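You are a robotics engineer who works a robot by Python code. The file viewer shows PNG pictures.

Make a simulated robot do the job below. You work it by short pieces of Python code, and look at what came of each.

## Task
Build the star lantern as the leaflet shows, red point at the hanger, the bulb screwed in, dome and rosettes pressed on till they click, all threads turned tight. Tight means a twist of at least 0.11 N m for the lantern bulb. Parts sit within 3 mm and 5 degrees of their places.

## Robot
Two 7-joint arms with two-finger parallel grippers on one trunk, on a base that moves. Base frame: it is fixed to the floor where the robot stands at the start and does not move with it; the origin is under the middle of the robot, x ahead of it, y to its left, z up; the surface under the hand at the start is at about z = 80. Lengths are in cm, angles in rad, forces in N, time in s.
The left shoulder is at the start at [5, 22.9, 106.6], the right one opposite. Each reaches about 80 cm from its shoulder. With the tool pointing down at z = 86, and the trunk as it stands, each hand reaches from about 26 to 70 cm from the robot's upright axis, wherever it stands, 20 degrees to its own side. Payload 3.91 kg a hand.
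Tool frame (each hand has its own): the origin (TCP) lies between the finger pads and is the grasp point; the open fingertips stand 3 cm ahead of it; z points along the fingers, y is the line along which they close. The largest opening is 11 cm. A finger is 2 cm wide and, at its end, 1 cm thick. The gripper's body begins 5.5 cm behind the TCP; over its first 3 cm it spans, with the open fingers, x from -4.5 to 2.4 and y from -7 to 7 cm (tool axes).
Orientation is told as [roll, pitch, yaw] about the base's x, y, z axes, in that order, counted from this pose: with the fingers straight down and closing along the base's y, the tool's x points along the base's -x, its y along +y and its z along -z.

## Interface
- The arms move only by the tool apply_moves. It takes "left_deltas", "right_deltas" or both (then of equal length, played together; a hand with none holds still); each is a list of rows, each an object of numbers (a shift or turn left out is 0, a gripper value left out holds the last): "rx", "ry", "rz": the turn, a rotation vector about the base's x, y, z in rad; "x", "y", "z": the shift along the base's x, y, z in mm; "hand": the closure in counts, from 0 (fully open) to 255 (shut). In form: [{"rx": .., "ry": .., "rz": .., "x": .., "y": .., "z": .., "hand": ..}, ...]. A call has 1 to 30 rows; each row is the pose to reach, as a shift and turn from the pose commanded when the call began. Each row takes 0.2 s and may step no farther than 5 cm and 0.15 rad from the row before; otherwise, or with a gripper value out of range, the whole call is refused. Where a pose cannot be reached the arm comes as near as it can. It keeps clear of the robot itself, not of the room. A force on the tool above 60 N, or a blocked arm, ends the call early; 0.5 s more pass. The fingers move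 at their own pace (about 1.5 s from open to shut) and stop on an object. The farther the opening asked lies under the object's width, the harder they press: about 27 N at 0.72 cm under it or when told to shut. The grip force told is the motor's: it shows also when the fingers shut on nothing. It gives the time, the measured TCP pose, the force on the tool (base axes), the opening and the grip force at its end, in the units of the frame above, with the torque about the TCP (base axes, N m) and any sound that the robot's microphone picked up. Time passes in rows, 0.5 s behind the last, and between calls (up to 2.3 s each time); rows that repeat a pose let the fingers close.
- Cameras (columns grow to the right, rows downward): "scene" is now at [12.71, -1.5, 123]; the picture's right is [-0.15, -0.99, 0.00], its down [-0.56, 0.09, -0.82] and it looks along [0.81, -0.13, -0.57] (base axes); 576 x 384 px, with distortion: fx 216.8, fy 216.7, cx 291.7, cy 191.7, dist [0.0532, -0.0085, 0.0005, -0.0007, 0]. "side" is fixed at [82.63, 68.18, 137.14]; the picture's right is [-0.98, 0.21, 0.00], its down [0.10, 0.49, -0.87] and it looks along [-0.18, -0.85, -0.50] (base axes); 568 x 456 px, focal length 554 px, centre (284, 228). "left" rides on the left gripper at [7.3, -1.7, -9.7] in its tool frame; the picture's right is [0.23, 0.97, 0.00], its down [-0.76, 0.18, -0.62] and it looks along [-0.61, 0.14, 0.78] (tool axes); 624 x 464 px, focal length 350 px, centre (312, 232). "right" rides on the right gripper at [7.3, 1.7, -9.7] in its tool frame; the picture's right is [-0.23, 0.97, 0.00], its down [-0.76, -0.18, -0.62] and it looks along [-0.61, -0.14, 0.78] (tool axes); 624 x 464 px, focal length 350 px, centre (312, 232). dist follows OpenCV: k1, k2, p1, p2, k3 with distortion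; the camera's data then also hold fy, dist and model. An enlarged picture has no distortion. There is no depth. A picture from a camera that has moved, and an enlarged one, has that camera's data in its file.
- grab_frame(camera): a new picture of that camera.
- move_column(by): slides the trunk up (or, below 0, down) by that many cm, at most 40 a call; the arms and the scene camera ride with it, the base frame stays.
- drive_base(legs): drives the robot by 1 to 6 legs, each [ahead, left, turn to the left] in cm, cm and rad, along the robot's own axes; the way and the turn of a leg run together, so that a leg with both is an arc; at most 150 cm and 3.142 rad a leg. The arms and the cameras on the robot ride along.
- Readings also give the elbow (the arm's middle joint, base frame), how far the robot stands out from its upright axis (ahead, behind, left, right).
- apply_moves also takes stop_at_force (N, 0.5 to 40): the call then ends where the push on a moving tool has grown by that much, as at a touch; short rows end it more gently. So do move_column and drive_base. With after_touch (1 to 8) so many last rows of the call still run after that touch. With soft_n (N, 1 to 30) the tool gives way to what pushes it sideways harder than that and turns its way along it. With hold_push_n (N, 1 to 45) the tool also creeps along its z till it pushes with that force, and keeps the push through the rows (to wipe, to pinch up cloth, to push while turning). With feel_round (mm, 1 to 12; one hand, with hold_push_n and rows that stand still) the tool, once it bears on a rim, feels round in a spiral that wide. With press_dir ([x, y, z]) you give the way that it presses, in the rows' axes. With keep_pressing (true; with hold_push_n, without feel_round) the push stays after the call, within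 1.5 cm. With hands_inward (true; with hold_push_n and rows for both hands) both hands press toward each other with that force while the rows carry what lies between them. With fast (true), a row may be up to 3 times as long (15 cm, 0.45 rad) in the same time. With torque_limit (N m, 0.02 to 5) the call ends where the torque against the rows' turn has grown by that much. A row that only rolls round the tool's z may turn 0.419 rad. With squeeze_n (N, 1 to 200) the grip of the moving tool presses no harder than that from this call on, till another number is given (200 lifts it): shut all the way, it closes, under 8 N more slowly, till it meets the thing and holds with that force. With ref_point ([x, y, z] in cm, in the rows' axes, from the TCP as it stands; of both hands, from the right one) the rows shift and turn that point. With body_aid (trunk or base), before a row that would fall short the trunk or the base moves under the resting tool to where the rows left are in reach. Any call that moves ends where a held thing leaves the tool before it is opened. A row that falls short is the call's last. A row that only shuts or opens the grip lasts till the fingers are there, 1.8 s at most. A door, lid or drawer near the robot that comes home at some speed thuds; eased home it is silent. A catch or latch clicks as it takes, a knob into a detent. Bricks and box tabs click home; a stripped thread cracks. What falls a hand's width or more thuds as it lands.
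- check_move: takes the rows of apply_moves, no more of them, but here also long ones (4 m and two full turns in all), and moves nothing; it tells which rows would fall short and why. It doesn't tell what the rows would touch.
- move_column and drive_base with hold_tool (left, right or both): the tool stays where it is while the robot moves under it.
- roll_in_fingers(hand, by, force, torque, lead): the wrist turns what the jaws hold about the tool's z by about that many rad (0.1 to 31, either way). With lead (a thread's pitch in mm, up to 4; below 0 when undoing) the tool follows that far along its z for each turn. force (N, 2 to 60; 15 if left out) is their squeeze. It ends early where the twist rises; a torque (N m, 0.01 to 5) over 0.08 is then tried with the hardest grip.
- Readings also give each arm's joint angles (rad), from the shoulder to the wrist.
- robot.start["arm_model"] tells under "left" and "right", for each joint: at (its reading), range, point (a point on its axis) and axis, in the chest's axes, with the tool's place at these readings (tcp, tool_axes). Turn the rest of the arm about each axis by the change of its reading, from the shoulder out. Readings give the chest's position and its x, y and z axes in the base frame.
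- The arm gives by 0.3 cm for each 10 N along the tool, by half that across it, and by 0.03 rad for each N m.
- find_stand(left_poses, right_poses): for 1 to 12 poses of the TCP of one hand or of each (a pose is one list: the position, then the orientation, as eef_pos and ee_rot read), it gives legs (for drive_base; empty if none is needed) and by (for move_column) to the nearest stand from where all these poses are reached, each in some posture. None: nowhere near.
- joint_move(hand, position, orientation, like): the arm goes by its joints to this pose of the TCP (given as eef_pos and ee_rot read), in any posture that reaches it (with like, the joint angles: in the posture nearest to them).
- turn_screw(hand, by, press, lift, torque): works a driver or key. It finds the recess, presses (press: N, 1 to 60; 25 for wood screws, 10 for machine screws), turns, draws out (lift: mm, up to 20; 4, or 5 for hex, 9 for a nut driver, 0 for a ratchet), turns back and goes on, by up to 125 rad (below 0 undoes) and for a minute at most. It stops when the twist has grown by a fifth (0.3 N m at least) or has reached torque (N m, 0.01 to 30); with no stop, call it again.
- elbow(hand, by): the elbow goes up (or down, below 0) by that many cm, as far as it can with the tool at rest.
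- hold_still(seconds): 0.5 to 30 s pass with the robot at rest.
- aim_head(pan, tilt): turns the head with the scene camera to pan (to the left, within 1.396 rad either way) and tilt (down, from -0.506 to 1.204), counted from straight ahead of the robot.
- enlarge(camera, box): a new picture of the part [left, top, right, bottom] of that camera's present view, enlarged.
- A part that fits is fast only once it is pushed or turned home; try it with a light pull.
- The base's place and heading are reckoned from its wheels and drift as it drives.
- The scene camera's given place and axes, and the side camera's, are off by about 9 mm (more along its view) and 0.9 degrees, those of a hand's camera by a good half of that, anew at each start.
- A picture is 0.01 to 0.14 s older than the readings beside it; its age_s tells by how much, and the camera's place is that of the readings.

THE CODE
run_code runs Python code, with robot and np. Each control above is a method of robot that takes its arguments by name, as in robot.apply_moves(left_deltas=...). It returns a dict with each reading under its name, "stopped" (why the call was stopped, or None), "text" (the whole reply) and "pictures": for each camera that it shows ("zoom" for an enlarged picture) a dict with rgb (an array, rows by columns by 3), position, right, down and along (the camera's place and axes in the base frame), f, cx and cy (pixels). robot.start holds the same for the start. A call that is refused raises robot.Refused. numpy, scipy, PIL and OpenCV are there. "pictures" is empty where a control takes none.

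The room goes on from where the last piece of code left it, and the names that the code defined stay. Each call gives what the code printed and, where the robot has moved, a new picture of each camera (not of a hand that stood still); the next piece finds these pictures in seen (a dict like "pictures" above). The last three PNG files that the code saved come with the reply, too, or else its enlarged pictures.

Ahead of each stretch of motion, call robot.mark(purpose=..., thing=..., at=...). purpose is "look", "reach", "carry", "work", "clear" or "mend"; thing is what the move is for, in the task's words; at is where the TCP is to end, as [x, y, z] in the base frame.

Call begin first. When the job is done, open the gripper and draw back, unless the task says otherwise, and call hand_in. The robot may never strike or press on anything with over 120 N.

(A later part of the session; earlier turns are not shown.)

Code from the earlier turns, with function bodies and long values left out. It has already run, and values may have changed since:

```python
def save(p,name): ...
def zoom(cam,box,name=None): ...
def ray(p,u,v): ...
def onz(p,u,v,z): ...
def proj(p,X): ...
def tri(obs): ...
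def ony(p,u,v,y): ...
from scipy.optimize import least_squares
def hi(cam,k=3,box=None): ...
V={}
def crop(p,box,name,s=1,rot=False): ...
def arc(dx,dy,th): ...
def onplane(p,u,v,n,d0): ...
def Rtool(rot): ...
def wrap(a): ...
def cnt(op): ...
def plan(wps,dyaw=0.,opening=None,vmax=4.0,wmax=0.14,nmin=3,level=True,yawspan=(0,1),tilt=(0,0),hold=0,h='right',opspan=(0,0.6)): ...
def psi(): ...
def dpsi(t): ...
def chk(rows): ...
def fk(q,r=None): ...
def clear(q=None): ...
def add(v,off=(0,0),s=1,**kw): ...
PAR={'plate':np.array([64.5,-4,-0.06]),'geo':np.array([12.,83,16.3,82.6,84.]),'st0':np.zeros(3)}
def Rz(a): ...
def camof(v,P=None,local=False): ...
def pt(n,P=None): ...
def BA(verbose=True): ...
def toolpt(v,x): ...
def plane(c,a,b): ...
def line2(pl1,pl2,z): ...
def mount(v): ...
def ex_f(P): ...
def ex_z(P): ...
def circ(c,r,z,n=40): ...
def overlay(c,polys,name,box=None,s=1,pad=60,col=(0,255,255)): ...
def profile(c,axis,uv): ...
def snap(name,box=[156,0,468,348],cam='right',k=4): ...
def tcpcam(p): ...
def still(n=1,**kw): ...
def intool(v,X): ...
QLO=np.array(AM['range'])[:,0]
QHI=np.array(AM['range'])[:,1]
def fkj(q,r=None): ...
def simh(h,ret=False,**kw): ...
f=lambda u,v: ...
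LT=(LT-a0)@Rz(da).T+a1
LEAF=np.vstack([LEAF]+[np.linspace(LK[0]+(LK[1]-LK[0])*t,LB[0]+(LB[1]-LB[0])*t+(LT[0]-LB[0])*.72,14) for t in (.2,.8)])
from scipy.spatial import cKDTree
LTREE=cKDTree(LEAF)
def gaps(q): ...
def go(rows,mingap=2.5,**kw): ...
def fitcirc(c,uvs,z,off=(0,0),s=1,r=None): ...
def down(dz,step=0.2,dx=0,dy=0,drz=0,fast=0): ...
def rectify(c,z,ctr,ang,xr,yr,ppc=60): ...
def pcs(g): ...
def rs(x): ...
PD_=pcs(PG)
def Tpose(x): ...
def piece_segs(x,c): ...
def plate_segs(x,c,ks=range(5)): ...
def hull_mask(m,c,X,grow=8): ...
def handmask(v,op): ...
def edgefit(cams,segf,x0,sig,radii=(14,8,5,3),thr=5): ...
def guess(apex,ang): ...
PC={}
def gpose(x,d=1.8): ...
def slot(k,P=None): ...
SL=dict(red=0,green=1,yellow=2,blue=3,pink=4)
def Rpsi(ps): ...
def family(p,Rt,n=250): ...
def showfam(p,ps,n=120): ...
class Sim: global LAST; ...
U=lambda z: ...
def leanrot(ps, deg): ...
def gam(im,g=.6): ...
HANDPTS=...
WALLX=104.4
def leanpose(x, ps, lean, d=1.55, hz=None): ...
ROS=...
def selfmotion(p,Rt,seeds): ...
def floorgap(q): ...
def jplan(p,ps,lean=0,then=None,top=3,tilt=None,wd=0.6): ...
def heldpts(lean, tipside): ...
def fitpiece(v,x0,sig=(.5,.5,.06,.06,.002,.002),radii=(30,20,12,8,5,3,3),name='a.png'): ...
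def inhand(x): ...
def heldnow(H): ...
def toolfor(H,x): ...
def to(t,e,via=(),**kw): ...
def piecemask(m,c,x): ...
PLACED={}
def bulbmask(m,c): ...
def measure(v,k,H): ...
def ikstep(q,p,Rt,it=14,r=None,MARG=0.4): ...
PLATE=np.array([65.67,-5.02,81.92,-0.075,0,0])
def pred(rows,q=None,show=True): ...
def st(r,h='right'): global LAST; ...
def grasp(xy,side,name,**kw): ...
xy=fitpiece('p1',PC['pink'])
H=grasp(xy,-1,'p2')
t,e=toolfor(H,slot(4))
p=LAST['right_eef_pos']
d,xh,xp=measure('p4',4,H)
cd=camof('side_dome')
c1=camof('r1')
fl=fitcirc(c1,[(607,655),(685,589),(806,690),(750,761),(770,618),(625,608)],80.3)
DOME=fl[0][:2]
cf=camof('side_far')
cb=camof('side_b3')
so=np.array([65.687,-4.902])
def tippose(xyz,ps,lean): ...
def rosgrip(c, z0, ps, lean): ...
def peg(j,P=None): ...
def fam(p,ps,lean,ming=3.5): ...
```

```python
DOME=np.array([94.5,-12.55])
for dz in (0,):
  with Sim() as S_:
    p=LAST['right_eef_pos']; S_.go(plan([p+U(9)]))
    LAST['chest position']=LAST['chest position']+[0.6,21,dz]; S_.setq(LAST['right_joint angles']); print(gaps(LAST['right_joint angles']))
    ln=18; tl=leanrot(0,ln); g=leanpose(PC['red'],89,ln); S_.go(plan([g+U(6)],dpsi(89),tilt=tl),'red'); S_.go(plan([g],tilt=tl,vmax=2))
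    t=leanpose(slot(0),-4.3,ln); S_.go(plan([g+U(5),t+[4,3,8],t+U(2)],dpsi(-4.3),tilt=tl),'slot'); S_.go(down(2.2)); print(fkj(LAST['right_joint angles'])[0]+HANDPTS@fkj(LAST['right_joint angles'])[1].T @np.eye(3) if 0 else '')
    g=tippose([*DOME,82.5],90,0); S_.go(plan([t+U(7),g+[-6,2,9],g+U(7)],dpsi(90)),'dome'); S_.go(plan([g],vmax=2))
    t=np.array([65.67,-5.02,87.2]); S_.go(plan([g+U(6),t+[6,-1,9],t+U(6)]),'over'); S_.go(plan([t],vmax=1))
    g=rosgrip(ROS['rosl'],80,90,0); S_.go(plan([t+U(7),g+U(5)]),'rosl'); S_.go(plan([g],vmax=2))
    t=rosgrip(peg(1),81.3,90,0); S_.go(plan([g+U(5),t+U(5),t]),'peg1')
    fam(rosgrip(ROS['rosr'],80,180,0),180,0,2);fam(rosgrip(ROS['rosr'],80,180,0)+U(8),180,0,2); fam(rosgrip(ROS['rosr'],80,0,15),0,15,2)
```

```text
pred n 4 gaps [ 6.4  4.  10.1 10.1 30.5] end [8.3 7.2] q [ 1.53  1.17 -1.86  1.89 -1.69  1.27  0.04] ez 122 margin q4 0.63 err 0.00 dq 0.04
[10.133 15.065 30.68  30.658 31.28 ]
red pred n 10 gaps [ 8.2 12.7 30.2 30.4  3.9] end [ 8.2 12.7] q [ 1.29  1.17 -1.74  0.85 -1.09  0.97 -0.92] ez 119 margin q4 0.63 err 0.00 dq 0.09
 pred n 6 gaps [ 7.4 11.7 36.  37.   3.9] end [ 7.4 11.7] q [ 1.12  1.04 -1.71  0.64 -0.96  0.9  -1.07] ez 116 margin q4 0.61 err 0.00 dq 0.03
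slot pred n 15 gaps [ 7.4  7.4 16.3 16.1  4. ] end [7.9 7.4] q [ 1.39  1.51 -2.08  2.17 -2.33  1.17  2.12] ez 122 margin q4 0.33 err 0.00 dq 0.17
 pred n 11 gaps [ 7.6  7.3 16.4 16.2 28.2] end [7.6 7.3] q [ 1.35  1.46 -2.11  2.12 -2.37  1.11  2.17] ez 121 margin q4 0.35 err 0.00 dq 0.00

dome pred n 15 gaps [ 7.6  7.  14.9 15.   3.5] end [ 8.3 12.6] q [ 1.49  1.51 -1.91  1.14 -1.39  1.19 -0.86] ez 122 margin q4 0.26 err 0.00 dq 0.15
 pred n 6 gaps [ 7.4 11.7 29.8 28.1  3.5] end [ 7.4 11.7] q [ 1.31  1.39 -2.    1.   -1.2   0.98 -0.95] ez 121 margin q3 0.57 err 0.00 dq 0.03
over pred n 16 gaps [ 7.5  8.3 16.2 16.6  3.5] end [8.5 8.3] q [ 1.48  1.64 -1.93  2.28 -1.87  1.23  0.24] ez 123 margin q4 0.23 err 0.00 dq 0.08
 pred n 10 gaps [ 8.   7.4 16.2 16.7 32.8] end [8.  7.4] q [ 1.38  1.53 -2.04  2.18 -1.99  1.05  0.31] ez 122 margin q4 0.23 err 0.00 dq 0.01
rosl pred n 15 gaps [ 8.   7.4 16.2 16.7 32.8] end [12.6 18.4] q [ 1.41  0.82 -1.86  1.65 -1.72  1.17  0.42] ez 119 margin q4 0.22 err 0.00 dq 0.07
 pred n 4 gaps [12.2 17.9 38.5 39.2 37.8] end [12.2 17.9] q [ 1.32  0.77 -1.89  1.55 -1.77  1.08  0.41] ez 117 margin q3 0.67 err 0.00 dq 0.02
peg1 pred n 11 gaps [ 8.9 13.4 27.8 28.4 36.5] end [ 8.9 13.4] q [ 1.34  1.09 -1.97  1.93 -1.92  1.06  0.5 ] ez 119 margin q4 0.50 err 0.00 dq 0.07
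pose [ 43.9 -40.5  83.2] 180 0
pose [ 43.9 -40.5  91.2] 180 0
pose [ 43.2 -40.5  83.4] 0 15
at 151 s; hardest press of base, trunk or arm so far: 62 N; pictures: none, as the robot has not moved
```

```python
def fam2(p,ps,lean,ming=0):
    Rt=Rtool([0,np.radians(lean),np.radians(ps-180)]); rng=np.random.default_rng(0)
    seeds=[rng.uniform(QLO,QHI) for i in range(40)]
    F=[q for q in selfmotion(np.array(p),Rt,seeds) if gaps(q)[:2].min()>ming and fkj(q)[3][3][2]>100]; F.sort(key=lambda q:(q[5]>0,round(q[6]/6),q[2])); last=None
    print('pose',np.round(p,1),ps,lean)
    for q in F:
        if last is None or np.abs(q-last).max()>.4: print('  ',q.round(2),fkj(q)[3][3].round(0),gaps(q).round(1)); last=q
for dxy in ((.6,21),(1,27)):
  with Sim(0,dxy):
    print(dxy); fam2(rosgrip(ROS['rosr'],80,180,0),180,0); fam2(rosgrip(ROS['rosr'],80,180,0)+U(6),180,0)
```

```text
(0.6, 21)
pose [ 43.9 -40.5  83.2] 180 0
   [2.6  1.7  1.37 2.24 2.24 1.04 0.15] [ 69. -35. 119.] [ 5.2  0.2  5.1  3.1 54.4]
   [2.19 1.7  1.8  2.24 2.24 1.   0.11] [ 68. -36. 120.] [ 6.   0.8  5.1  3.1 54.4]
   [1.78 1.73 2.24 2.24 2.24 0.95 0.06] [ 67. -38. 121.] [ 6.9  1.7  5.1  3.1 54.4]
pose [ 43.9 -40.5  89.2] 180 0
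   [ 0.01  1.56 -2.49  2.38 -1.05 -1.13 -2.96] [ 70. -34. 122.] [ 7.9  3.6  7.9  5.6 54.4]
   [-0.41  1.57 -2.06  2.38 -1.05 -1.13 -2.96] [ 70. -34. 122.] [ 8.   3.7  7.9  5.6 54.4]
   [-0.83  1.57 -1.64  2.38 -1.05 -1.13 -2.96] [ 70. -34. 122.] [ 8.   3.7  7.9  5.6 54.4]
   [ 2.93  1.58  0.88  2.38 -1.05 -1.13 -2.96] [ 70. -34. 122.] [ 7.9  3.7  7.9  5.6 54.4]
   [ 2.5   1.58  1.31  2.38 -1.05 -1.13 -2.96] [ 70. -34. 122.] [ 8.   3.7  7.9  5.6 54.4]
   [ 2.08  1.58  1.73  2.38 -1.05 -1.13 -2.96] [ 70. -34. 122.] [ 8.   3.7  7.9  5.6 54.4]
   [ 1.66  1.58  2.16  2.38 -1.05 -1.12 -2.96] [ 70. -34. 122.] [ 8.1  3.8  7.9  5.6 54.4]
   [2.95 1.58 0.87 2.38 2.1  1.13 0.18] [ 70. -34. 122.] [ 7.9  3.7  7.9  5.6 54.4]
   [2.52 1.58 1.29 2.38 2.1  1.13 0.18] [ 70. -34. 122.] [ 8.   3.7  7.9  5.6 54.4]
   [2.1  1.58 1.72 2.38 2.1  1.13 0.18] [ 70. -34. 122.] [ 8.   3.7  7.9  5.6 54.4]
   [1.68 1.58 2.14 2.38 2.1  1.12 0.18] [ 70. -34. 122.] [ 8.1  3.8  7.9  5.6 54.4]
   [1.25 1.58 2.57 2.38 2.09 1.12 0.18] [ 70. -34. 122.] [ 8.1  3.8  7.9  5.6 54.4]
(1, 27)
pose [ 43.9 -40.5  83.2] 180 0
   [-0.75  1.38 -1.69  2.06 -1.07 -1.06 -2.83] [ 68. -31. 118.] [ 4.5  0.2  5.1  3.1 54.4]
   [-1.15  1.38 -1.25  2.06 -1.09 -0.99 -2.87] [ 67. -32. 120.] [ 5.8  1.2  5.1  3.1 54.4]
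   [ 2.38  1.76  1.47  2.06 -1.07 -1.05 -2.83] [ 68. -31. 118.] [ 4.5  0.2  5.1  3.1 54.4]
   [ 1.98  1.77  1.91  2.06 -1.09 -0.98 -2.87] [ 67. -32. 120.] [ 5.9  1.3  5.1  3.1 54.4]
   [ 1.59  1.82  2.35  2.06 -1.12 -0.89 -2.93] [ 66. -34. 122.] [ 7.6  2.7  5.1  3.1 54.4]
   [2.38 1.76 1.47 2.06 2.07 1.05 0.31] [ 68. -31. 118.] [ 4.5  0.2  5.1  3.1 54.4]
   [1.98 1.77 1.91 2.06 2.05 0.98 0.27] [ 67. -32. 120.] [ 5.9  1.3  5.1  3.1 54.4]
   [1.59 1.82 2.35 2.06 2.02 0.89 0.21] [ 66. -34. 122.] [ 7.6  2.7  5.1  3.1 54.4]
pose [ 43.9 -40.5  89.2] 180 0
   [-0.13  1.43 -2.52  2.19 -1.16 -1.26 -2.76] [ 70. -28. 118.] [ 5.1  1.9  7.9  5.6 54.4]
   [-0.53  1.47 -2.08  2.19 -1.18 -1.2  -2.79] [ 69. -29. 120.] [ 6.3  2.8  7.9  5.6 54.4]
   [-0.94  1.49 -1.65  2.19 -1.19 -1.16 -2.81] [ 69. -30. 121.] [ 7.   3.4  7.9  5.6 54.4]
   [ 2.9   1.69  0.75  2.19 -1.16 -1.24 -2.77] [ 69. -29. 119.] [ 5.5  2.2  7.9  5.6 54.4]
   [ 2.49  1.66  1.18  2.19 -1.18 -1.19 -2.8 ] [ 69. -29. 120.] [ 6.5  3.   7.9  5.6 54.4]
   [ 2.08  1.66  1.62  2.19 -1.19 -1.16 -2.81] [ 69. -30. 121.] [ 7.2  3.5  7.9  5.6 54.4]
   [ 1.66  1.67  2.05  2.19 -1.21 -1.12 -2.83] [ 69. -30. 122.] [ 7.9  4.   7.9  5.6 54.4]
   [ 1.26  1.7   2.49  2.19 -1.22 -1.06 -2.85] [ 68. -31. 123.] [ 9.1  4.9  7.9  5.6 54.4]
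   [2.93 1.7  0.72 2.19 1.98 1.24 0.37] [ 69. -29. 119.] [ 5.4  2.1  7.9  5.6 54.4]
   [2.52 1.66 1.16 2.19 1.96 1.19 0.35] [ 69. -29. 120.] [ 6.5  2.9  7.9  5.6 54.4]
   [2.11 1.66 1.59 2.19 1.95 1.16 0.33] [ 69. -30. 121.] [ 7.2  3.5  7.9  5.6 54.4]
   [1.69 1.66 2.02 2.19 1.94 1.12 0.32] [ 69. -30. 122.] [ 7.9  4.   7.9  5.6 54.4]
   [1.29 1.7  2.46 2.19 1.92 1.07 0.29] [ 68. -31. 123.] [ 9.   4.8  7.9  5.6 54.4]
at 151 s; hardest press of base, trunk or arm so far: 62 N; pictures: none, as the robot has not moved
```

```python
p=LAST['right_eef_pos']
robot.mark(purpose="clear",thing="pink point",at=(p+U(10)).round(1).tolist())
r=go(still(1,hand=cnt(6.8)),mingap=2)
assert r['right_opening']>6.2
r=go(plan([p+U(10)]),mingap=3)
robot.mark(purpose="reach",thing="red point",at=leanpose(PC['red'],89,18).round(1).tolist())
r=robot.drive_base(legs=[[19.1,8.7,0.0]]); st(r); print(r['text'].split('\n')[-3:])
STAND=2
snap('d0',[0,0,624,348]); snap('d0s',[0,96,432,384],cam='scene')
c=camof('d0',local=True); m=handmask('d0',6.8); bulbmask(m,c)
def full_segs(x,c):
    S=plate_segs(x,c,ks=[k for n,k in SL.items() if n not in PLACED])
    for n in PLACED:
        s=slot(SL[n],x); Rm,t=Tpose(s); dd={k:Rm@v+t for k,v in PD_.items()}; ring=['bR','kR','tR','tL','kL','bL']
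        S+=[(dd[a+'1'],dd[b+'1']) for a,b in zip(ring,ring[1:]+ring[:1])]
    return S
overlay(c,full_segs(PLATE,c),'a.png',box=[0,0,2496,1400],s=.5)
```

```text
pred n 1 gaps [ 6.2  3.9 10.5 11.3 30.5] end [6.2 3.9] q [ 1.36  1.08 -1.93  1.74 -1.79  1.05  0.05] ez 119 margin q3 0.64 err 0.00 dq 0.00
stopped: None t 152.1
 pos [ 67.443 -11.659  85.154] rot [ 0.001  0.002 -1.333] F [-1.1, -0.3, 0.0] T [-0.03, 0.02, 0.01] open 6.78 grip 0.0
 q [1.36, 1.075, -1.93, 1.744, -1.787, 1.052, 0.051] elbow [72.99, -37.09, 119.27] base [19.45, -34.26, 1.113] chest z 123.36
 > right_mean force: [0.01, -0.01, 0.15]
 psi 103.6 gaps [ 6.2  3.9 10.5 11.4 30.5]
pred n 4 gaps [ 6.4  4.1 10.1 10.  30.4] end [8.5 7.7] q [ 1.55  1.18 -1.85  1.9  -1.67  1.29  0.04] ez 123 margin q4 0.62 err 0.00 dq 0.05
stopped: None t 153.5
 pos [ 67.387 -11.62   95.307] rot [-0.001  0.003 -1.334] F [-0.5, -0.7, 0.0] T [0.0, -0.02, 0.0] open 6.78 grip 0.0
 q [1.529, 1.185, -1.82, 1.897, -1.681, 1.3, 0.033] elbow [72.93, -40.06, 122.47] base [19.45, -34.26, 1.113] chest z 123.36
 psi 103.6 gaps [ 8.3  7.6 10.1 10.  30.4]
stopped: None t 155.4
 pos [68.274  9.912 95.233] rot [ 0.     0.002 -1.334] F [-0.2, 0.1, 0.3] T [0.02, 0.0, 0.0] open 6.78 grip 0.0
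 q [1.529, 1.185, -1.822, 1.895, -1.681, 1.299, 0.033] elbow [74.4, -18.51, 121.97] base [20.37, -12.59, 1.112] chest z 123.41
['head pan, tilt: [-0.702, 0.682]', 'hardest press of base, trunk or arm so far: 62 N', 'stops so far: 2']
d0 mount [ 7.303  1.707 -9.691] [-0. -0. -0.]
a.png box [0, 0, 2496, 1400] scale 0.5
at 155 s; hardest press of base, trunk or arm so far: 62 N; pictures: scene, right, left, side, a.png
```

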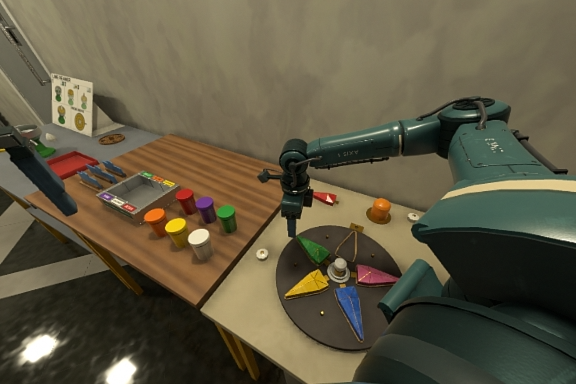

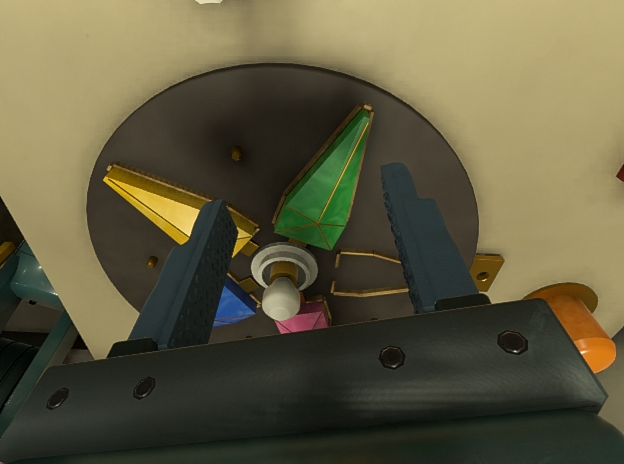

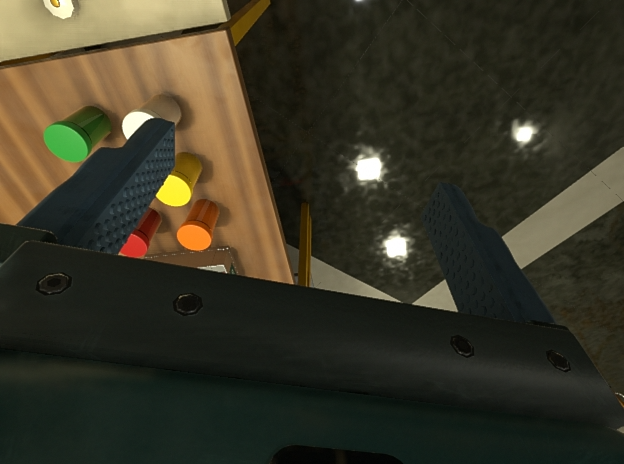

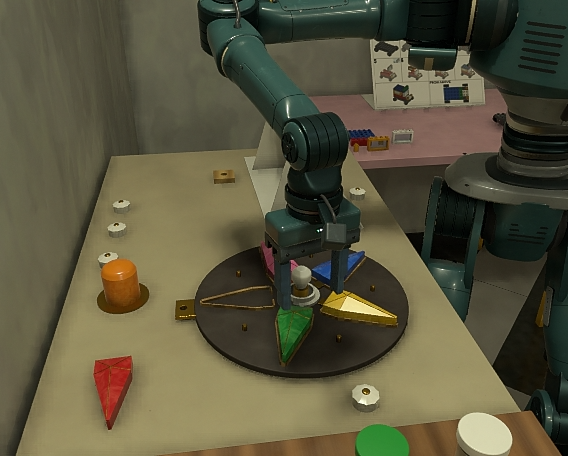

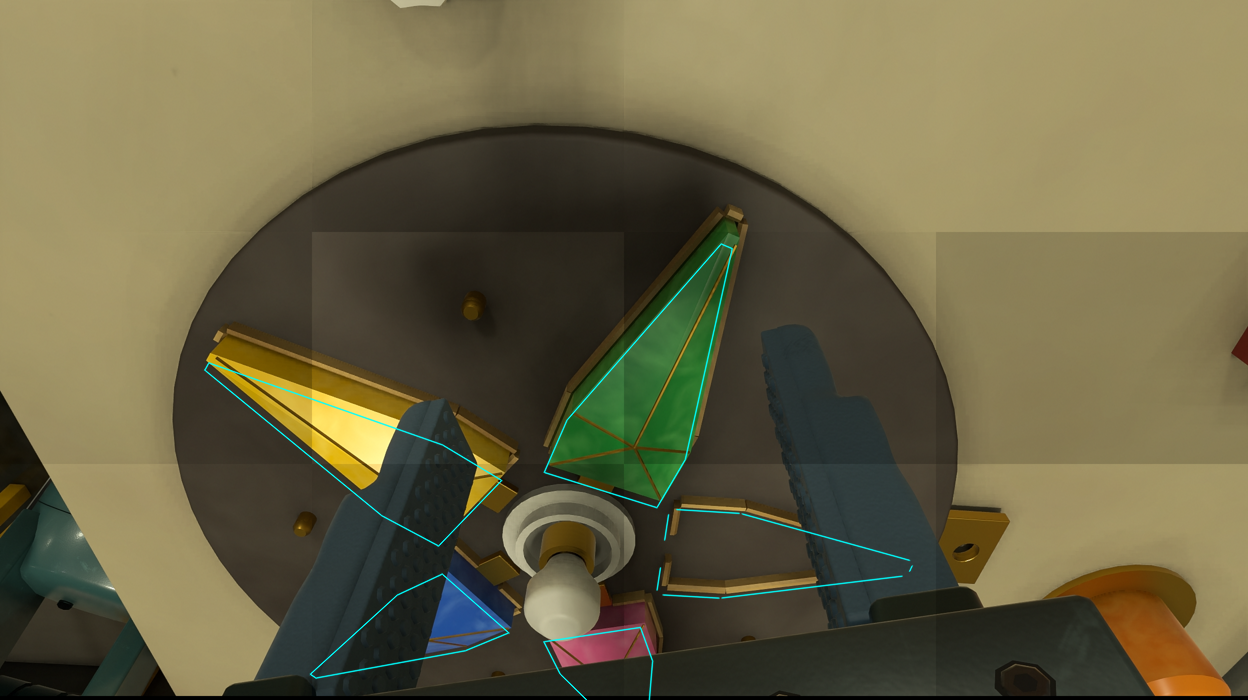

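```python
def reframe(new):
    global PLATE,DOME,LT,LEAF,LTREE,WALLX
    da=new[3]-PLATE[3]; o=np.r_[PLATE[:2],0]; n=np.r_[new[:2],0]; f=lambda X:(np.array(X)-o)@Rz(da).T+n
    print('frame shift',n-o,da)
    for k in ROS: ROS[k]=f(ROS[k])
    for k in PC: PC[k]=np.r_[f(PC[k][:3]),PC[k][3]+da,0,0]
    if DOME is not None: DOME=f([*DOME,0])[:2]
    LT=f(LT); LEAF=f(LEAF); LTREE=cKDTree(LEAF); WALLX=f([WALLX,-24,0])[0]
    cc=np.array([64.5,-4,0]); s=PAR['st0']; PAR['st0']=np.r_[(f(cc+[s[0],s[1],0])-cc)[:2],s[2]+da]
    PLATE=np.array([new[0],new[1],81.92,new[3],0,0])
    for k in PLACED: PLACED[k]=slot(SL[k])
xp=edgefit([(c,m)],full_segs,PLATE+[.15,.3,0,0,0,0],[.5,.5,.08,.02,.002,.002],radii=(12,8,5,4,3,3))
overlay(c,full_segs(xp,c),'b.png',box=[300,300,2000,1400],s=.6)
assert np.linalg.norm(xp[:2]-PLATE[:2])<.7
reframe(xp)
ln=18; tl=leanrot(0,ln); ps=np.degrees(PC['red'][3]); g=leanpose(PC['red'],ps,ln)
r=go(plan([g+[-8,1,9],g+U(5)],dpsi(ps),tilt=tl),mingap=3)
snap('e1'); xy=fitpiece('e1',PC['red']); print(PC['red'])
```

```text
edgefit n 468 med 0.12 inl 0.98 [65.8501, -4.6317, 81.9256, -0.0768, -0.0002, -0.0047]
b.png box [300, 300, 2000, 1400] scale 0.6
frame shift [0.18  0.388 0.   ] -0.0018095735228156606
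pred n 11 gaps [ 8.1 12.5 30.2 30.2  4. ] end [ 8.1 12.5] q [ 1.25  1.16 -1.73  0.83 -1.07  0.95 -0.94] ez 119 margin q4 0.62 err 0.00 dq 0.09
stopped: None t 158.1
 pos [95.221  4.954 88.883] rot [-0.002  0.316 -1.584] F [0.1, 0.4, -0.7] T [0.0, -0.02, 0.0] open 6.78 grip 0.1
 q [1.244, 1.166, -1.717, 0.841, -1.08, 0.949, -0.941] elbow [74.05, -18.3, 118.6] base [20.37, -12.54, 1.112] chest z 123.39
 psi 89.2 gaps [ 8.  12.4 35.8 37.1  4. ]
e1 mount [ 7.303  1.707 -9.69 ] [-0. -0.  0.]
edgefit n 389 med 0.02 inl 1.00 [95.4445, 4.3734, 79.9904, 1.5538, 0.0169, -0.0001]
a.png box [1012, -158, 1528, 916] scale 1
[95.295  4.332 79.947  1.555  0.     0.   ]
at 158 s; hardest press of base, trunk or arm so far: 62 N; pictures: scene, right, side, b.png, a.png
```

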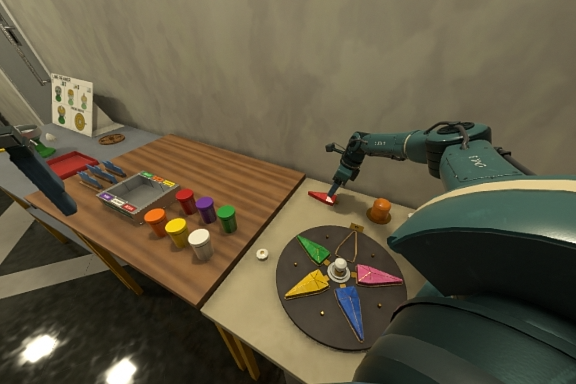

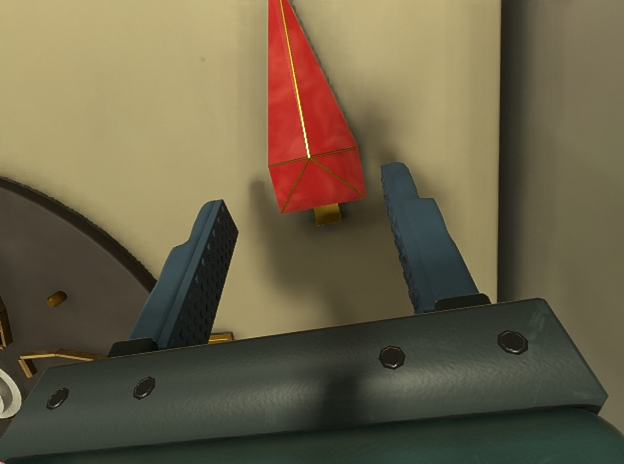

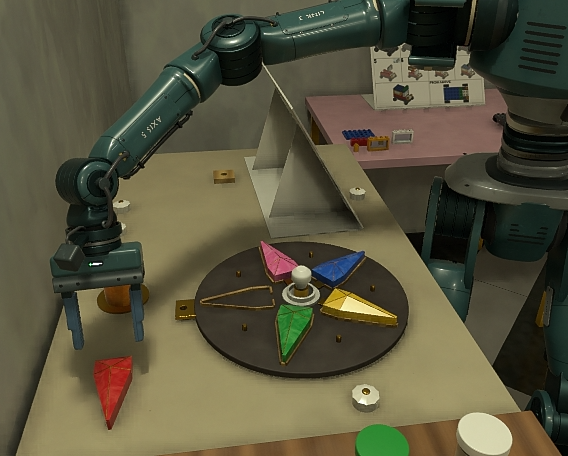

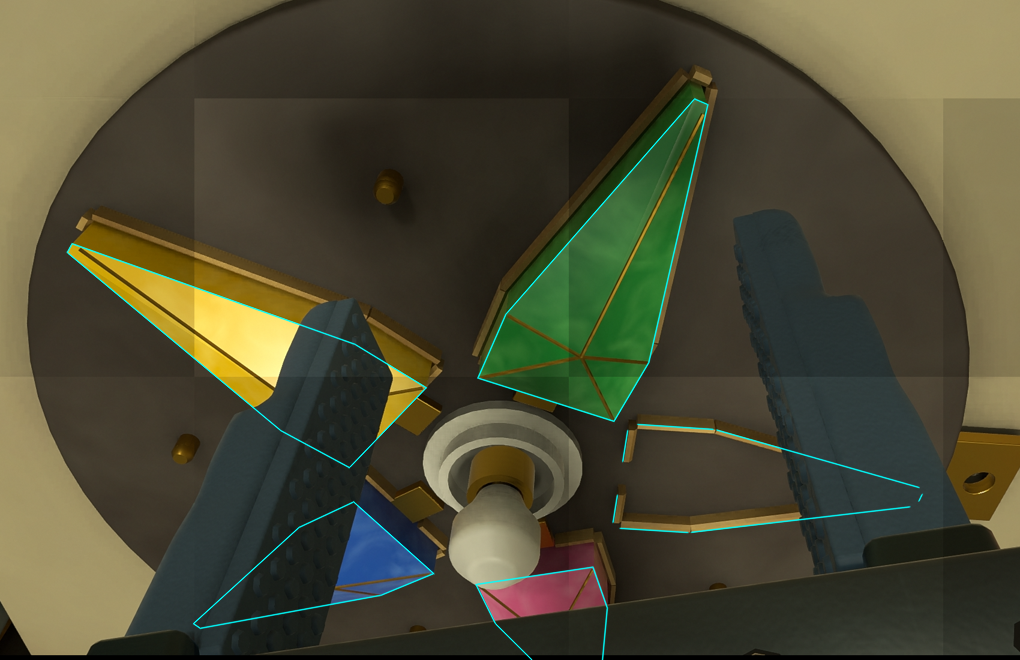

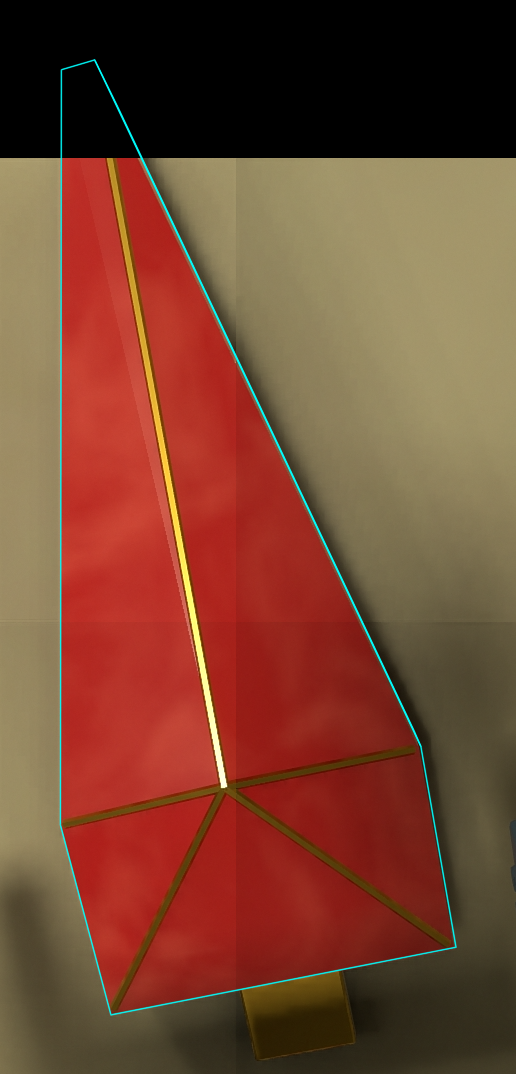

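```python
def fitpiece(v,x0,sig=(.5,.5,.06,.06),radii=(30,20,12,8,5,3,3),name='a.png'):
    c=camof(v,local=True); x=edgefit([(c,handmask(v,LAST['right_opening']))],piece_segs,np.array(x0[:4],float),sig,radii=radii)
    if name: overlay(c,piece_segs(x,c),name,s=1)
    return np.r_[x,0,0]
xy=fitpiece('e1',xy,name=None,radii=(8,5,3,3)); ps=np.degrees(xy[3]); g=leanpose(xy,ps,ln)+U(.06)
r=go(plan([g+U(2.3),g],dpsi(ps),tilt=tl,vmax=2))
assert r['stopped'] is None and np.linalg.norm(LAST['right_eef_pos']-g)<.35
r=go(still(1,hand=255),squeeze_n=22)
snap('e2'); H=inhand(fitpiece('e2',xy,name='c.png')); print(H)
assert abs(H[1][1])<.15 and 4.7<LAST['right_opening']<5.05
t,e=toolfor(H,slot(0)); p=LAST['right_eef_pos']
robot.mark(purpose="carry",thing="red point",at=t.round(1).tolist())
r=go(to(t+U(1.8),e,via=[p+[-1,0,5],t+[4,3,7]],yawspan=(.15,.9)),mingap=3)
d,xh,xp=measure('e3',0,H)
```

```text
edgefit n 389 med 0.40 inl 0.77 [95.452, 4.3591, 79.9534, 1.553]
pred n 4 gaps [ 7.4 11.7 35.9 37.2  3.8] end [ 7.4 11.7] q [ 1.11  1.05 -1.68  0.65 -0.97  0.9  -1.07] ez 116 margin q4 0.61 err 0.00 dq 0.04
stopped: None t 159.3
 pos [95.618  4.998 83.972] rot [-0.001  0.316 -1.592] F [0.3, -0.1, 0.8] T [0.04, 0.03, -0.04] open 6.78 grip 0.2
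 q [1.101, 1.04, -1.669, 0.632, -0.974, 0.911, -1.072] elbow [73.17, -15.63, 115.45] base [20.37, -12.54, 1.112] chest z 123.39
 psi 88.8 gaps [ 7.4 11.6 36.5 38.8  3.7]
pred n 1 gaps [ 7.4 11.6 36.5 38.8  3.7] end [ 7.4 11.6] q [ 1.1   1.04 -1.67  0.63 -0.97  0.91 -1.07] ez 115 margin q4 0.60 err 0.00 dq 0.00
stopped: None t 160.3
 pos [95.615  4.995 83.963] rot [-0.001  0.316 -1.592] F [0.0, 0.4, 0.3] T [0.01, -0.01, 0.03] open 4.92 grip 20.7
 q [1.101, 1.04, -1.669, 0.632, -0.974, 0.911, -1.073] elbow [73.17, -15.63, 115.45] base [20.37, -12.54, 1.112] chest z 123.39
 > right_mean force: [-0.25, -0.05, 0.22]
 psi 88.8 gaps [ 7.4 11.6 36.5 38.8  3.7]
e2 mount [ 7.304  1.707 -9.69 ] [-0. -0.  0.]
edgefit n 374 med 0.01 inl 0.99 [95.6795, 4.4854, 80.143, 1.5628]
c.png box [842, -358, 1538, 1058] scale 1
(array([[ 0.95 , -0.013,  0.311],
       [-0.013, -1.   , -0.001],
       [ 0.311, -0.003, -0.951]]), array([-1.67 ,  0.08 ,  3.473]))
pred n 19 gaps [ 7.4  7.2 16.4 16.1  3.7] end [7.7 7.2] q [ 1.28  1.51 -1.99  2.17 -2.35  1.17  2.15] ez 122 margin q4 0.35 err 0.00 dq 0.15
stopped: None t 164.4
 pos [71.232 -5.035 86.916] rot [0.006 0.31  3.054] F [-0.5, 0.1, 0.3] T [-0.04, 0.01, 0.0] open 4.92 grip 21.1
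 q [1.176, 1.508, -1.88, 2.166, -2.339, 1.173, 2.138] elbow [72.26, -28.96, 121.47] base [20.37, -12.54, 1.112] chest z 123.39
 psi -5.0 gaps [ 7.6  7.2 16.4 16.2 28.4]
e3 mount [ 7.303  1.707 -9.689] [ 0. -0.  0.]
edgefit n 395 med 0.01 inl 0.98 [70.6858, -5.0912, 83.1014, -0.0773, -0.007, 0.0061]
edgefit n 311 med 0.01 inl 1.00 [65.8466, -4.5833, 81.9261, -0.0775, -0.001, 0.0]
slip in hand [-0.008 -0.002  0.002 -0.001] 
HAND CAM: slot - piece [ 0.146  0.121 -1.775 -0.   ]
a.png box [0, 0, 2496, 1400] scale 0.5
edgefit n 59 med 0.04 inl 1.00 [65.6895, -4.8099, 81.9265, -0.0799, -0.001, -0.0]
edgefit n 4 med 0.82 inl 0.75 [65.8837, -4.5876, 81.9261, -0.0778, -0.001, 0.0]
edgefit n 64 med 0.43 inl 0.98 [70.6641, -4.8653, 83.1815, -0.081, -0.0065, 0.0002]
fixed cams: piece minus hand cam [-0.022  0.226  0.08  -0.004  0.001 -0.006]
b.png box [747, 1024, 1154, 1258] scale 2.5
at 164 s; hardest press of base, trunk or arm so far: 62 N; pictures: scene, right, side, c.png, a.png, b.png
```

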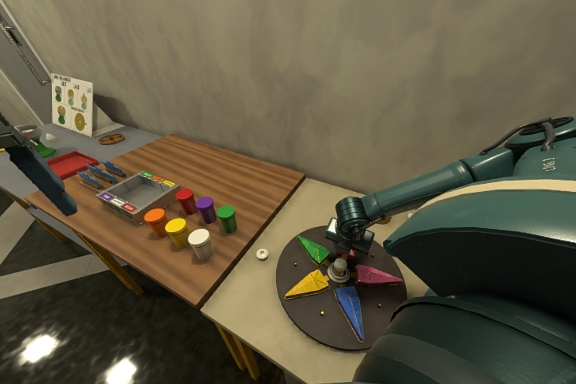

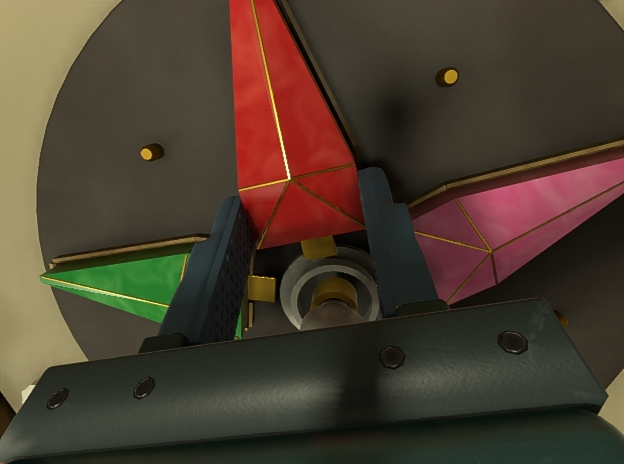

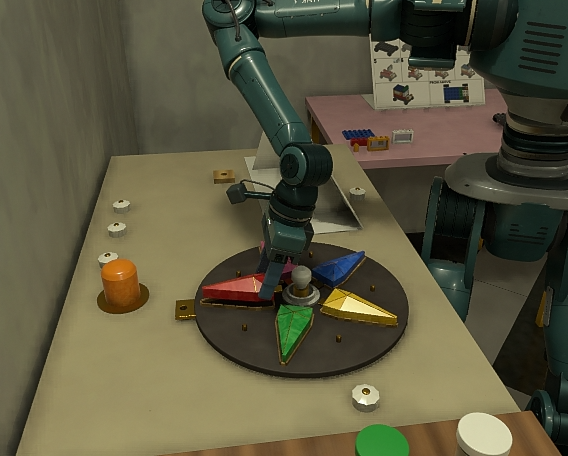

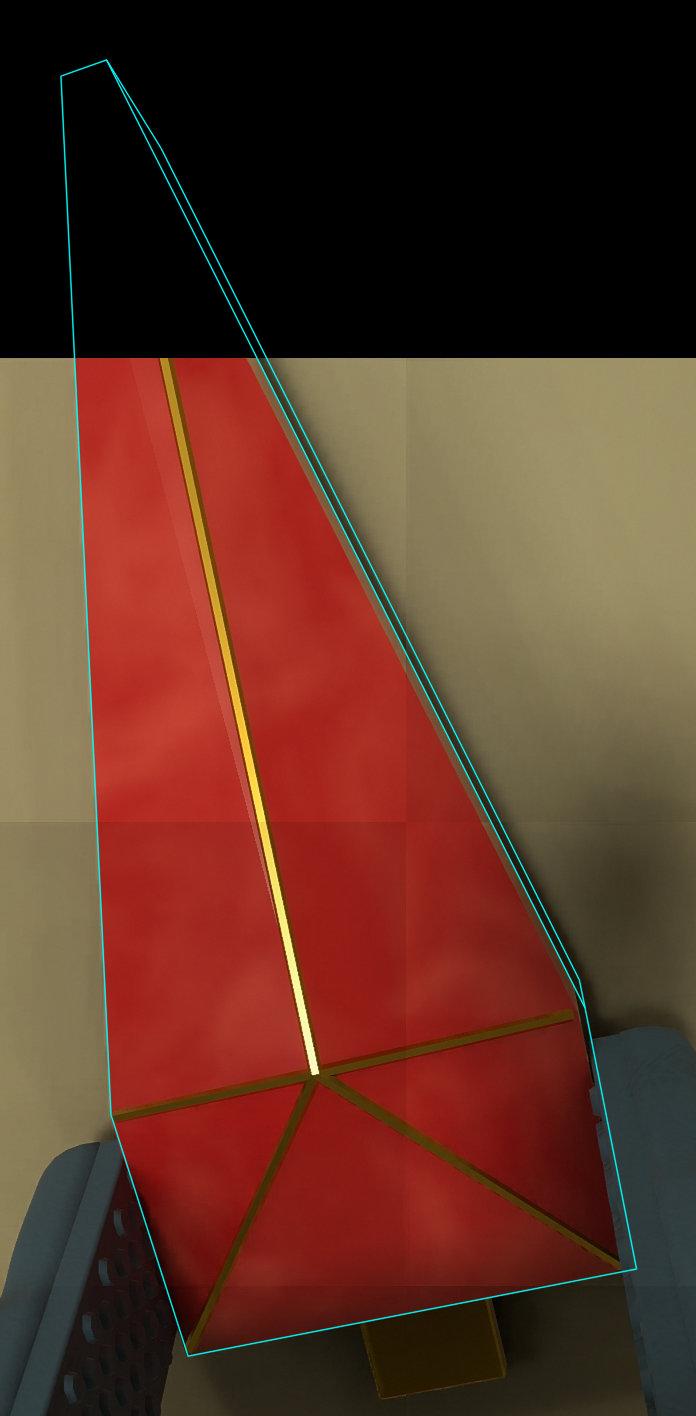

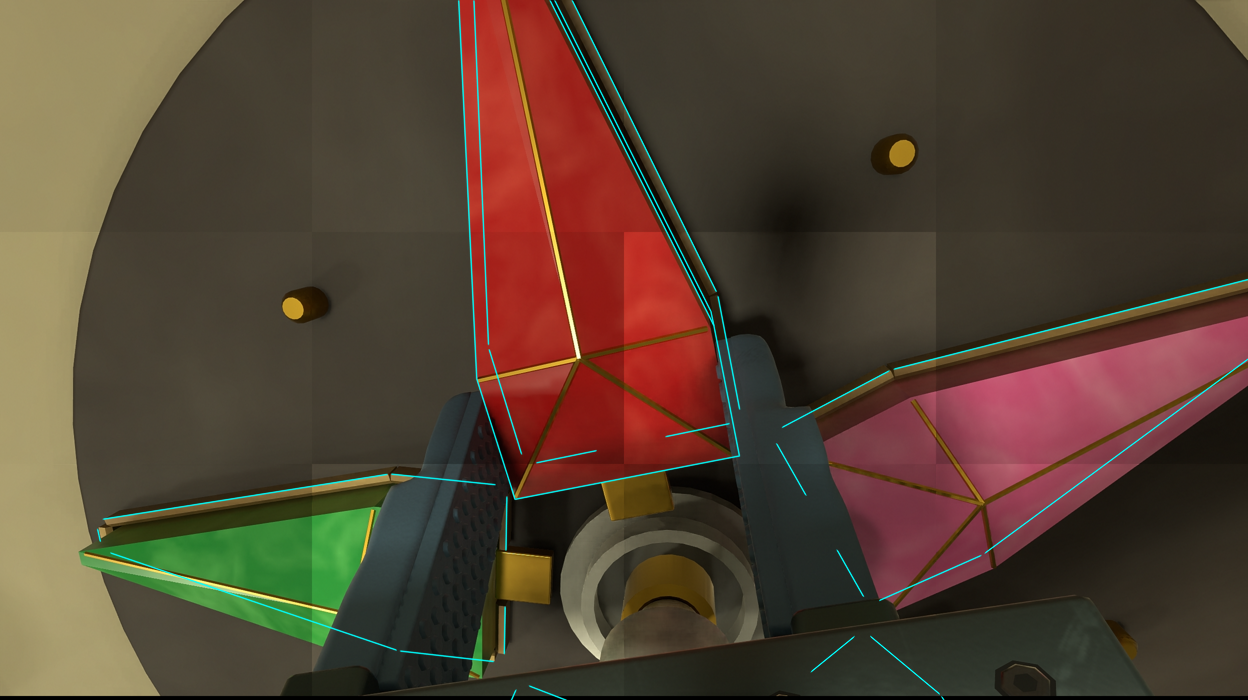

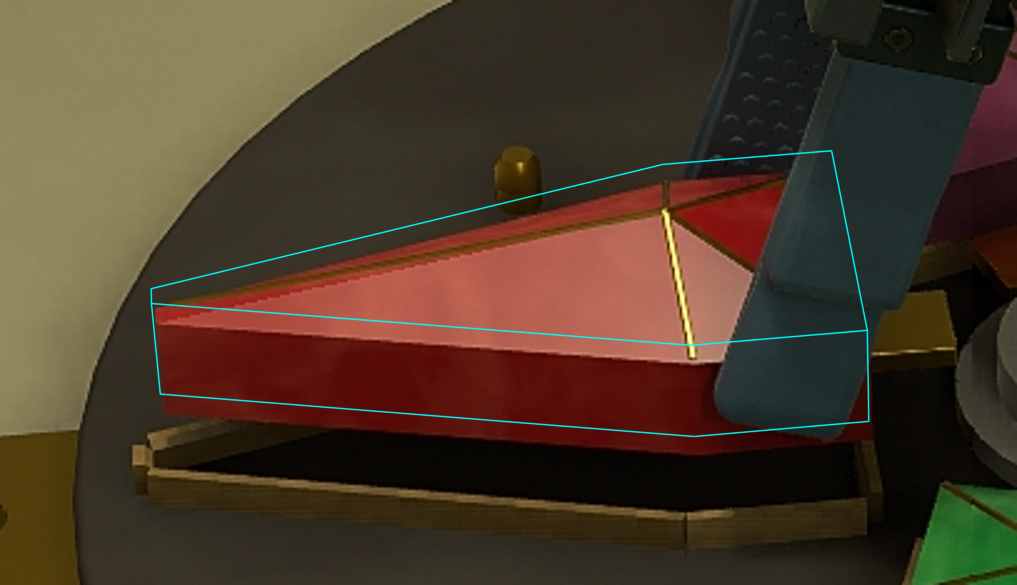

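```python
def top_segs(x,c):
    Rm,t=Tpose(x); dd={k:Rm@v+t for k,v in PD_.items()}; ring=['bR','kR','tR','tL','kL','bL']
    return [(dd[a+'1'],dd[b+'1']) for a,b in zip(ring,ring[1:]+ring[:1])]
c=camof('e2',local=True)
x2=edgefit([(c,handmask('e2',4.92))],top_segs,np.array([95.61,4.4,79.95,1.552]),(.5,.5,.2,.06),radii=(8,6,4,3,3))
overlay(c,top_segs(x2,c)+[[Tpose(x2)[0]@PD_['ap']+x2[:3]]],'c.png',box=[842,0,1538,1058])
Rt=Rtool(V['e2']['rot']); Rm,tt=Tpose(x2); H=(Rt.T@Rm,Rt.T@(tt-V['e2']['tcp'])); print(H)
piece_all=piece_segs; piece_segs=top_segs
d,xh,xp=measure('e3',0,H)
```

```text
edgefit n 286 med 0.00 inl 0.99 [95.6779, 4.4862, 80.1469, 1.5622]
c.png box [842, 0, 1538, 1058] scale 1
(array([[ 0.95 , -0.012,  0.311],
       [-0.013, -1.   , -0.001],
       [ 0.311, -0.003, -0.951]]), array([-1.668,  0.079,  3.47 ]))
e3 mount [ 7.303  1.707 -9.689] [ 0. -0.  0.]
edgefit n 288 med 0.00 inl 0.99 [70.6848, -5.0888, 83.1029, -0.0775, -0.0069, 0.0062]
edgefit n 311 med 0.01 inl 1.00 [65.8478, -4.5829, 81.9297, -0.0775, -0.0009, -0.0]
slip in hand [-0.01  -0.001 -0.001 -0.   ] 
HAND CAM: slot - piece [ 0.148  0.119 -1.773 -0.   ]
a.png box [0, 0, 2496, 1400] scale 0.5
edgefit n 59 med 0.02 inl 1.00 [65.6907, -4.8043, 81.9301, -0.08, -0.0009, -0.0001]
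edgefit n 4 med 0.83 inl 0.75 [65.8849, -4.5879, 81.9297, -0.0778, -0.0009, -0.0]
edgefit n 33 med 0.38 inl 0.97 [70.7158, -4.957, 83.2011, -0.079, -0.0078, 0.0021]
fixed cams: piece minus hand cam [ 0.031  0.132  0.098 -0.001 -0.001 -0.004]
b.png box [747, 1024, 1153, 1222] scale 2.5
at 164 s; hardest press of base, trunk or arm so far: 62 N; pictures: c.png, a.png, b.png
```

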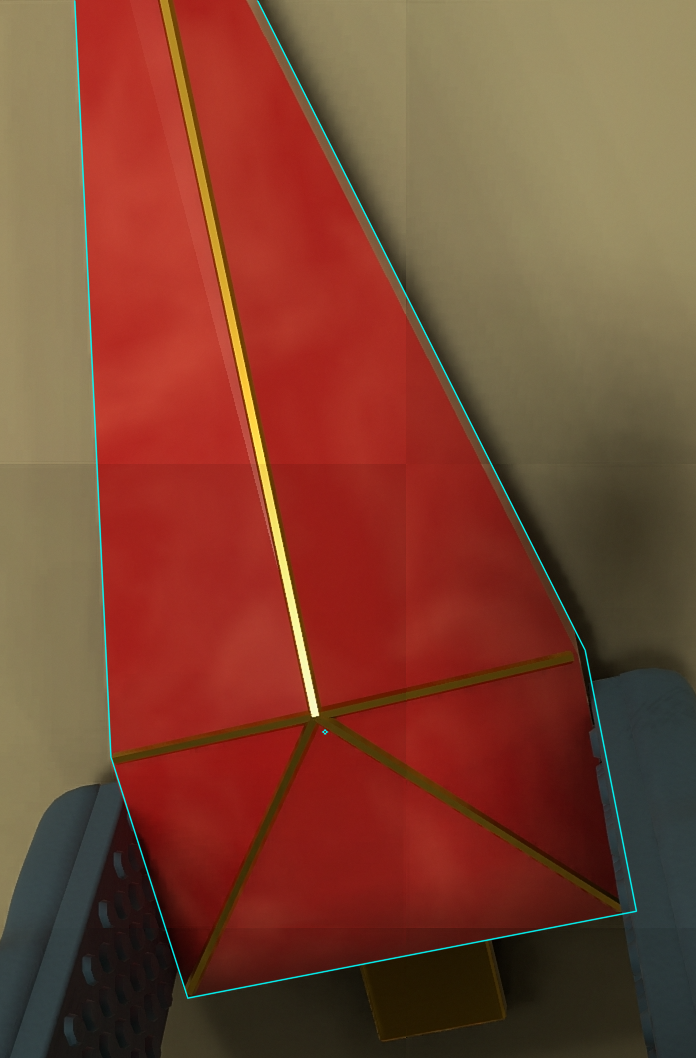

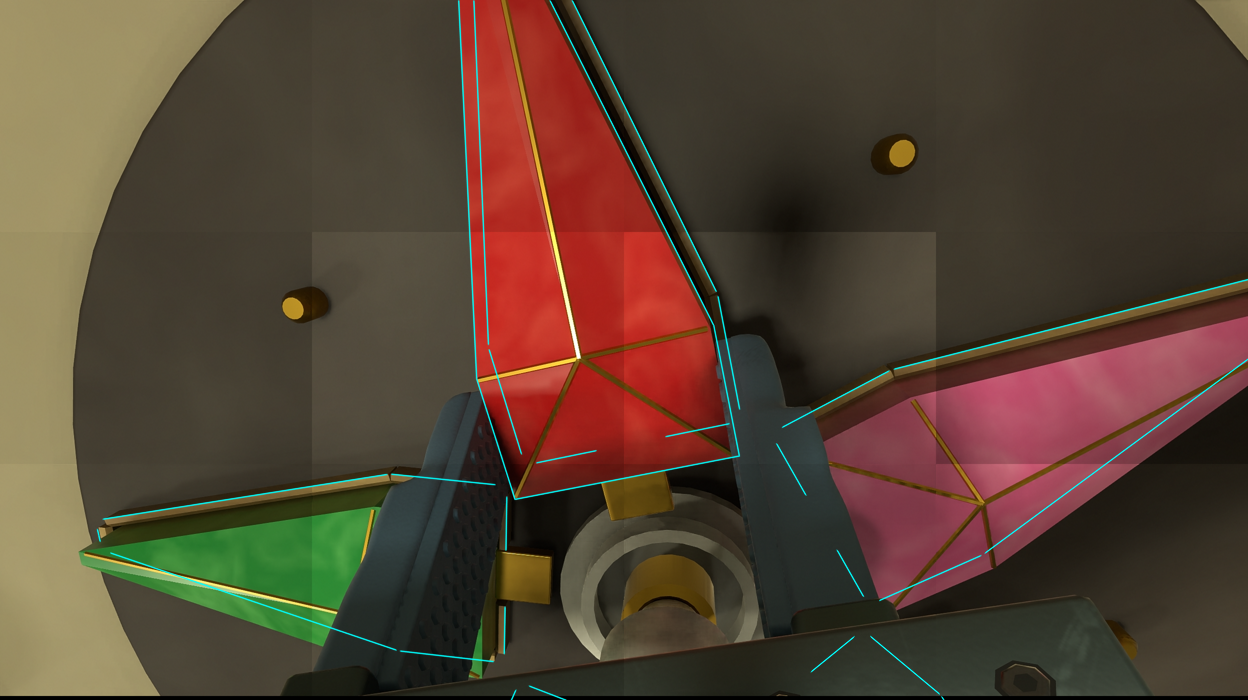

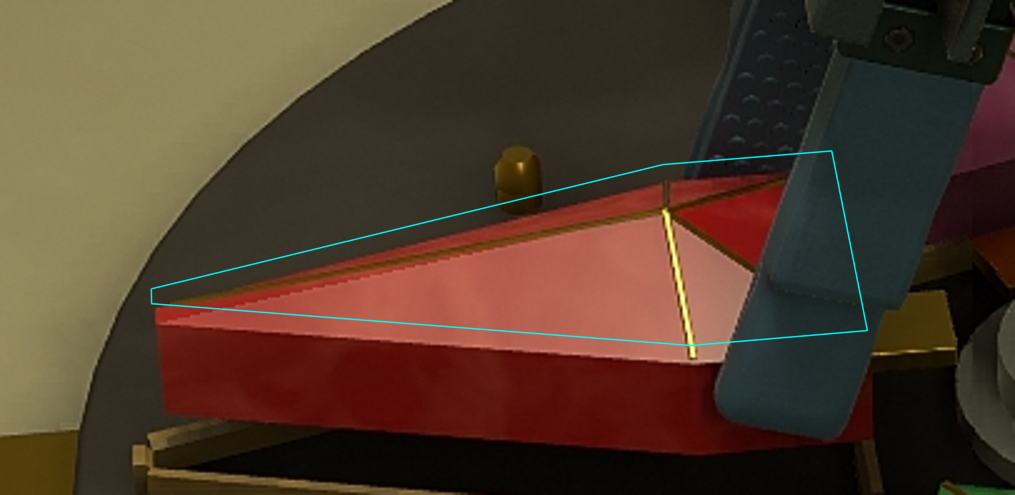

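```python
piece_segs=piece_all
c=camof('e2',local=True)
def rs(x):
    Rm,t=Tpose(x); P={k:proj(c,Rm@v+t)-[842,0] for k,v in PD_.items()}
    def ld(a,b,p): n=P[b]-P[a]; n=np.array([-n[1],n[0]])/np.linalg.norm(n); return (np.array(p)-P[a])@n
    return np.r_[P['kL1']-[111,757],P['bL1']-[188,998],(P['ap']-[316,717])*.5,ld('kL1','tL1',(75,0)),ld('kR1','tR1',(246,0)),ld('kR1','tR1',(574,648)),ld('bL1','bR1',(490,940))]
o=least_squares(rs,x2[:4]); print(o.x,o.fun)
x2=edgefit([(c,handmask('e2',4.92))],piece_segs,o.x,(.2,.2,.1,.03),radii=(3,3,2))
overlay(c,piece_segs(x2,c)+[[Tpose(x2)[0]@PD_['ap']+x2[:3]]],'c.png',box=[842,0,1538,1058])
Rm,tt=Tpose(x2); H=(Rt.T@Rm,Rt.T@(tt-V['e2']['tcp'])); print(H)
xh=heldnow(H); s=slot(0,xp); d=s[:4]-xh[:4]; print(xh,d)
cc=camof('e3side'); m=handmask('e3side',0); piecemask(m,cc,xh); xq=edgefit([(cc,m)],full_segs,xp-[.1,.1,0,0,0,0],[.3,.3,.01,.02,.001,.001],radii=(6,4,3,2))
cc['position']=cc['position']-(xq[:3]-xp[:3])
overlay(cc,piece_segs(xh,cc)+full_segs(xp,cc),'b.png',box=[760,940,1300,1340],s=2.2)
```

```text
[95.602  4.443 79.952  1.563] [-0.364  1.136 -1.386 -2.017  2.664  8.229  1.099 -0.866 -1.186  2.97 ]
edgefit n 400 med 0.01 inl 1.00 [95.6041, 4.4187, 79.9653, 1.5625]
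c.png box [842, 0, 1538, 1058] scale 1
(array([[ 0.95 , -0.013,  0.311],
       [-0.013, -1.   , -0.001],
       [ 0.311, -0.003, -0.951]]), array([-1.79 ,  0.007,  3.621]))
[70.631 -5.01  82.922 -0.077 -0.007  0.006] [ 0.202  0.04  -1.592 -0.001]
edgefit n 322 med 0.05 inl 0.99 [65.708, -4.6435, 81.9297, -0.0767, -0.0008, -0.0]
b.png box [760, 940, 1300, 1340] scale 2.2
at 164 s; hardest press of base, trunk or arm so far: 62 N; pictures: c.png, b.png
```

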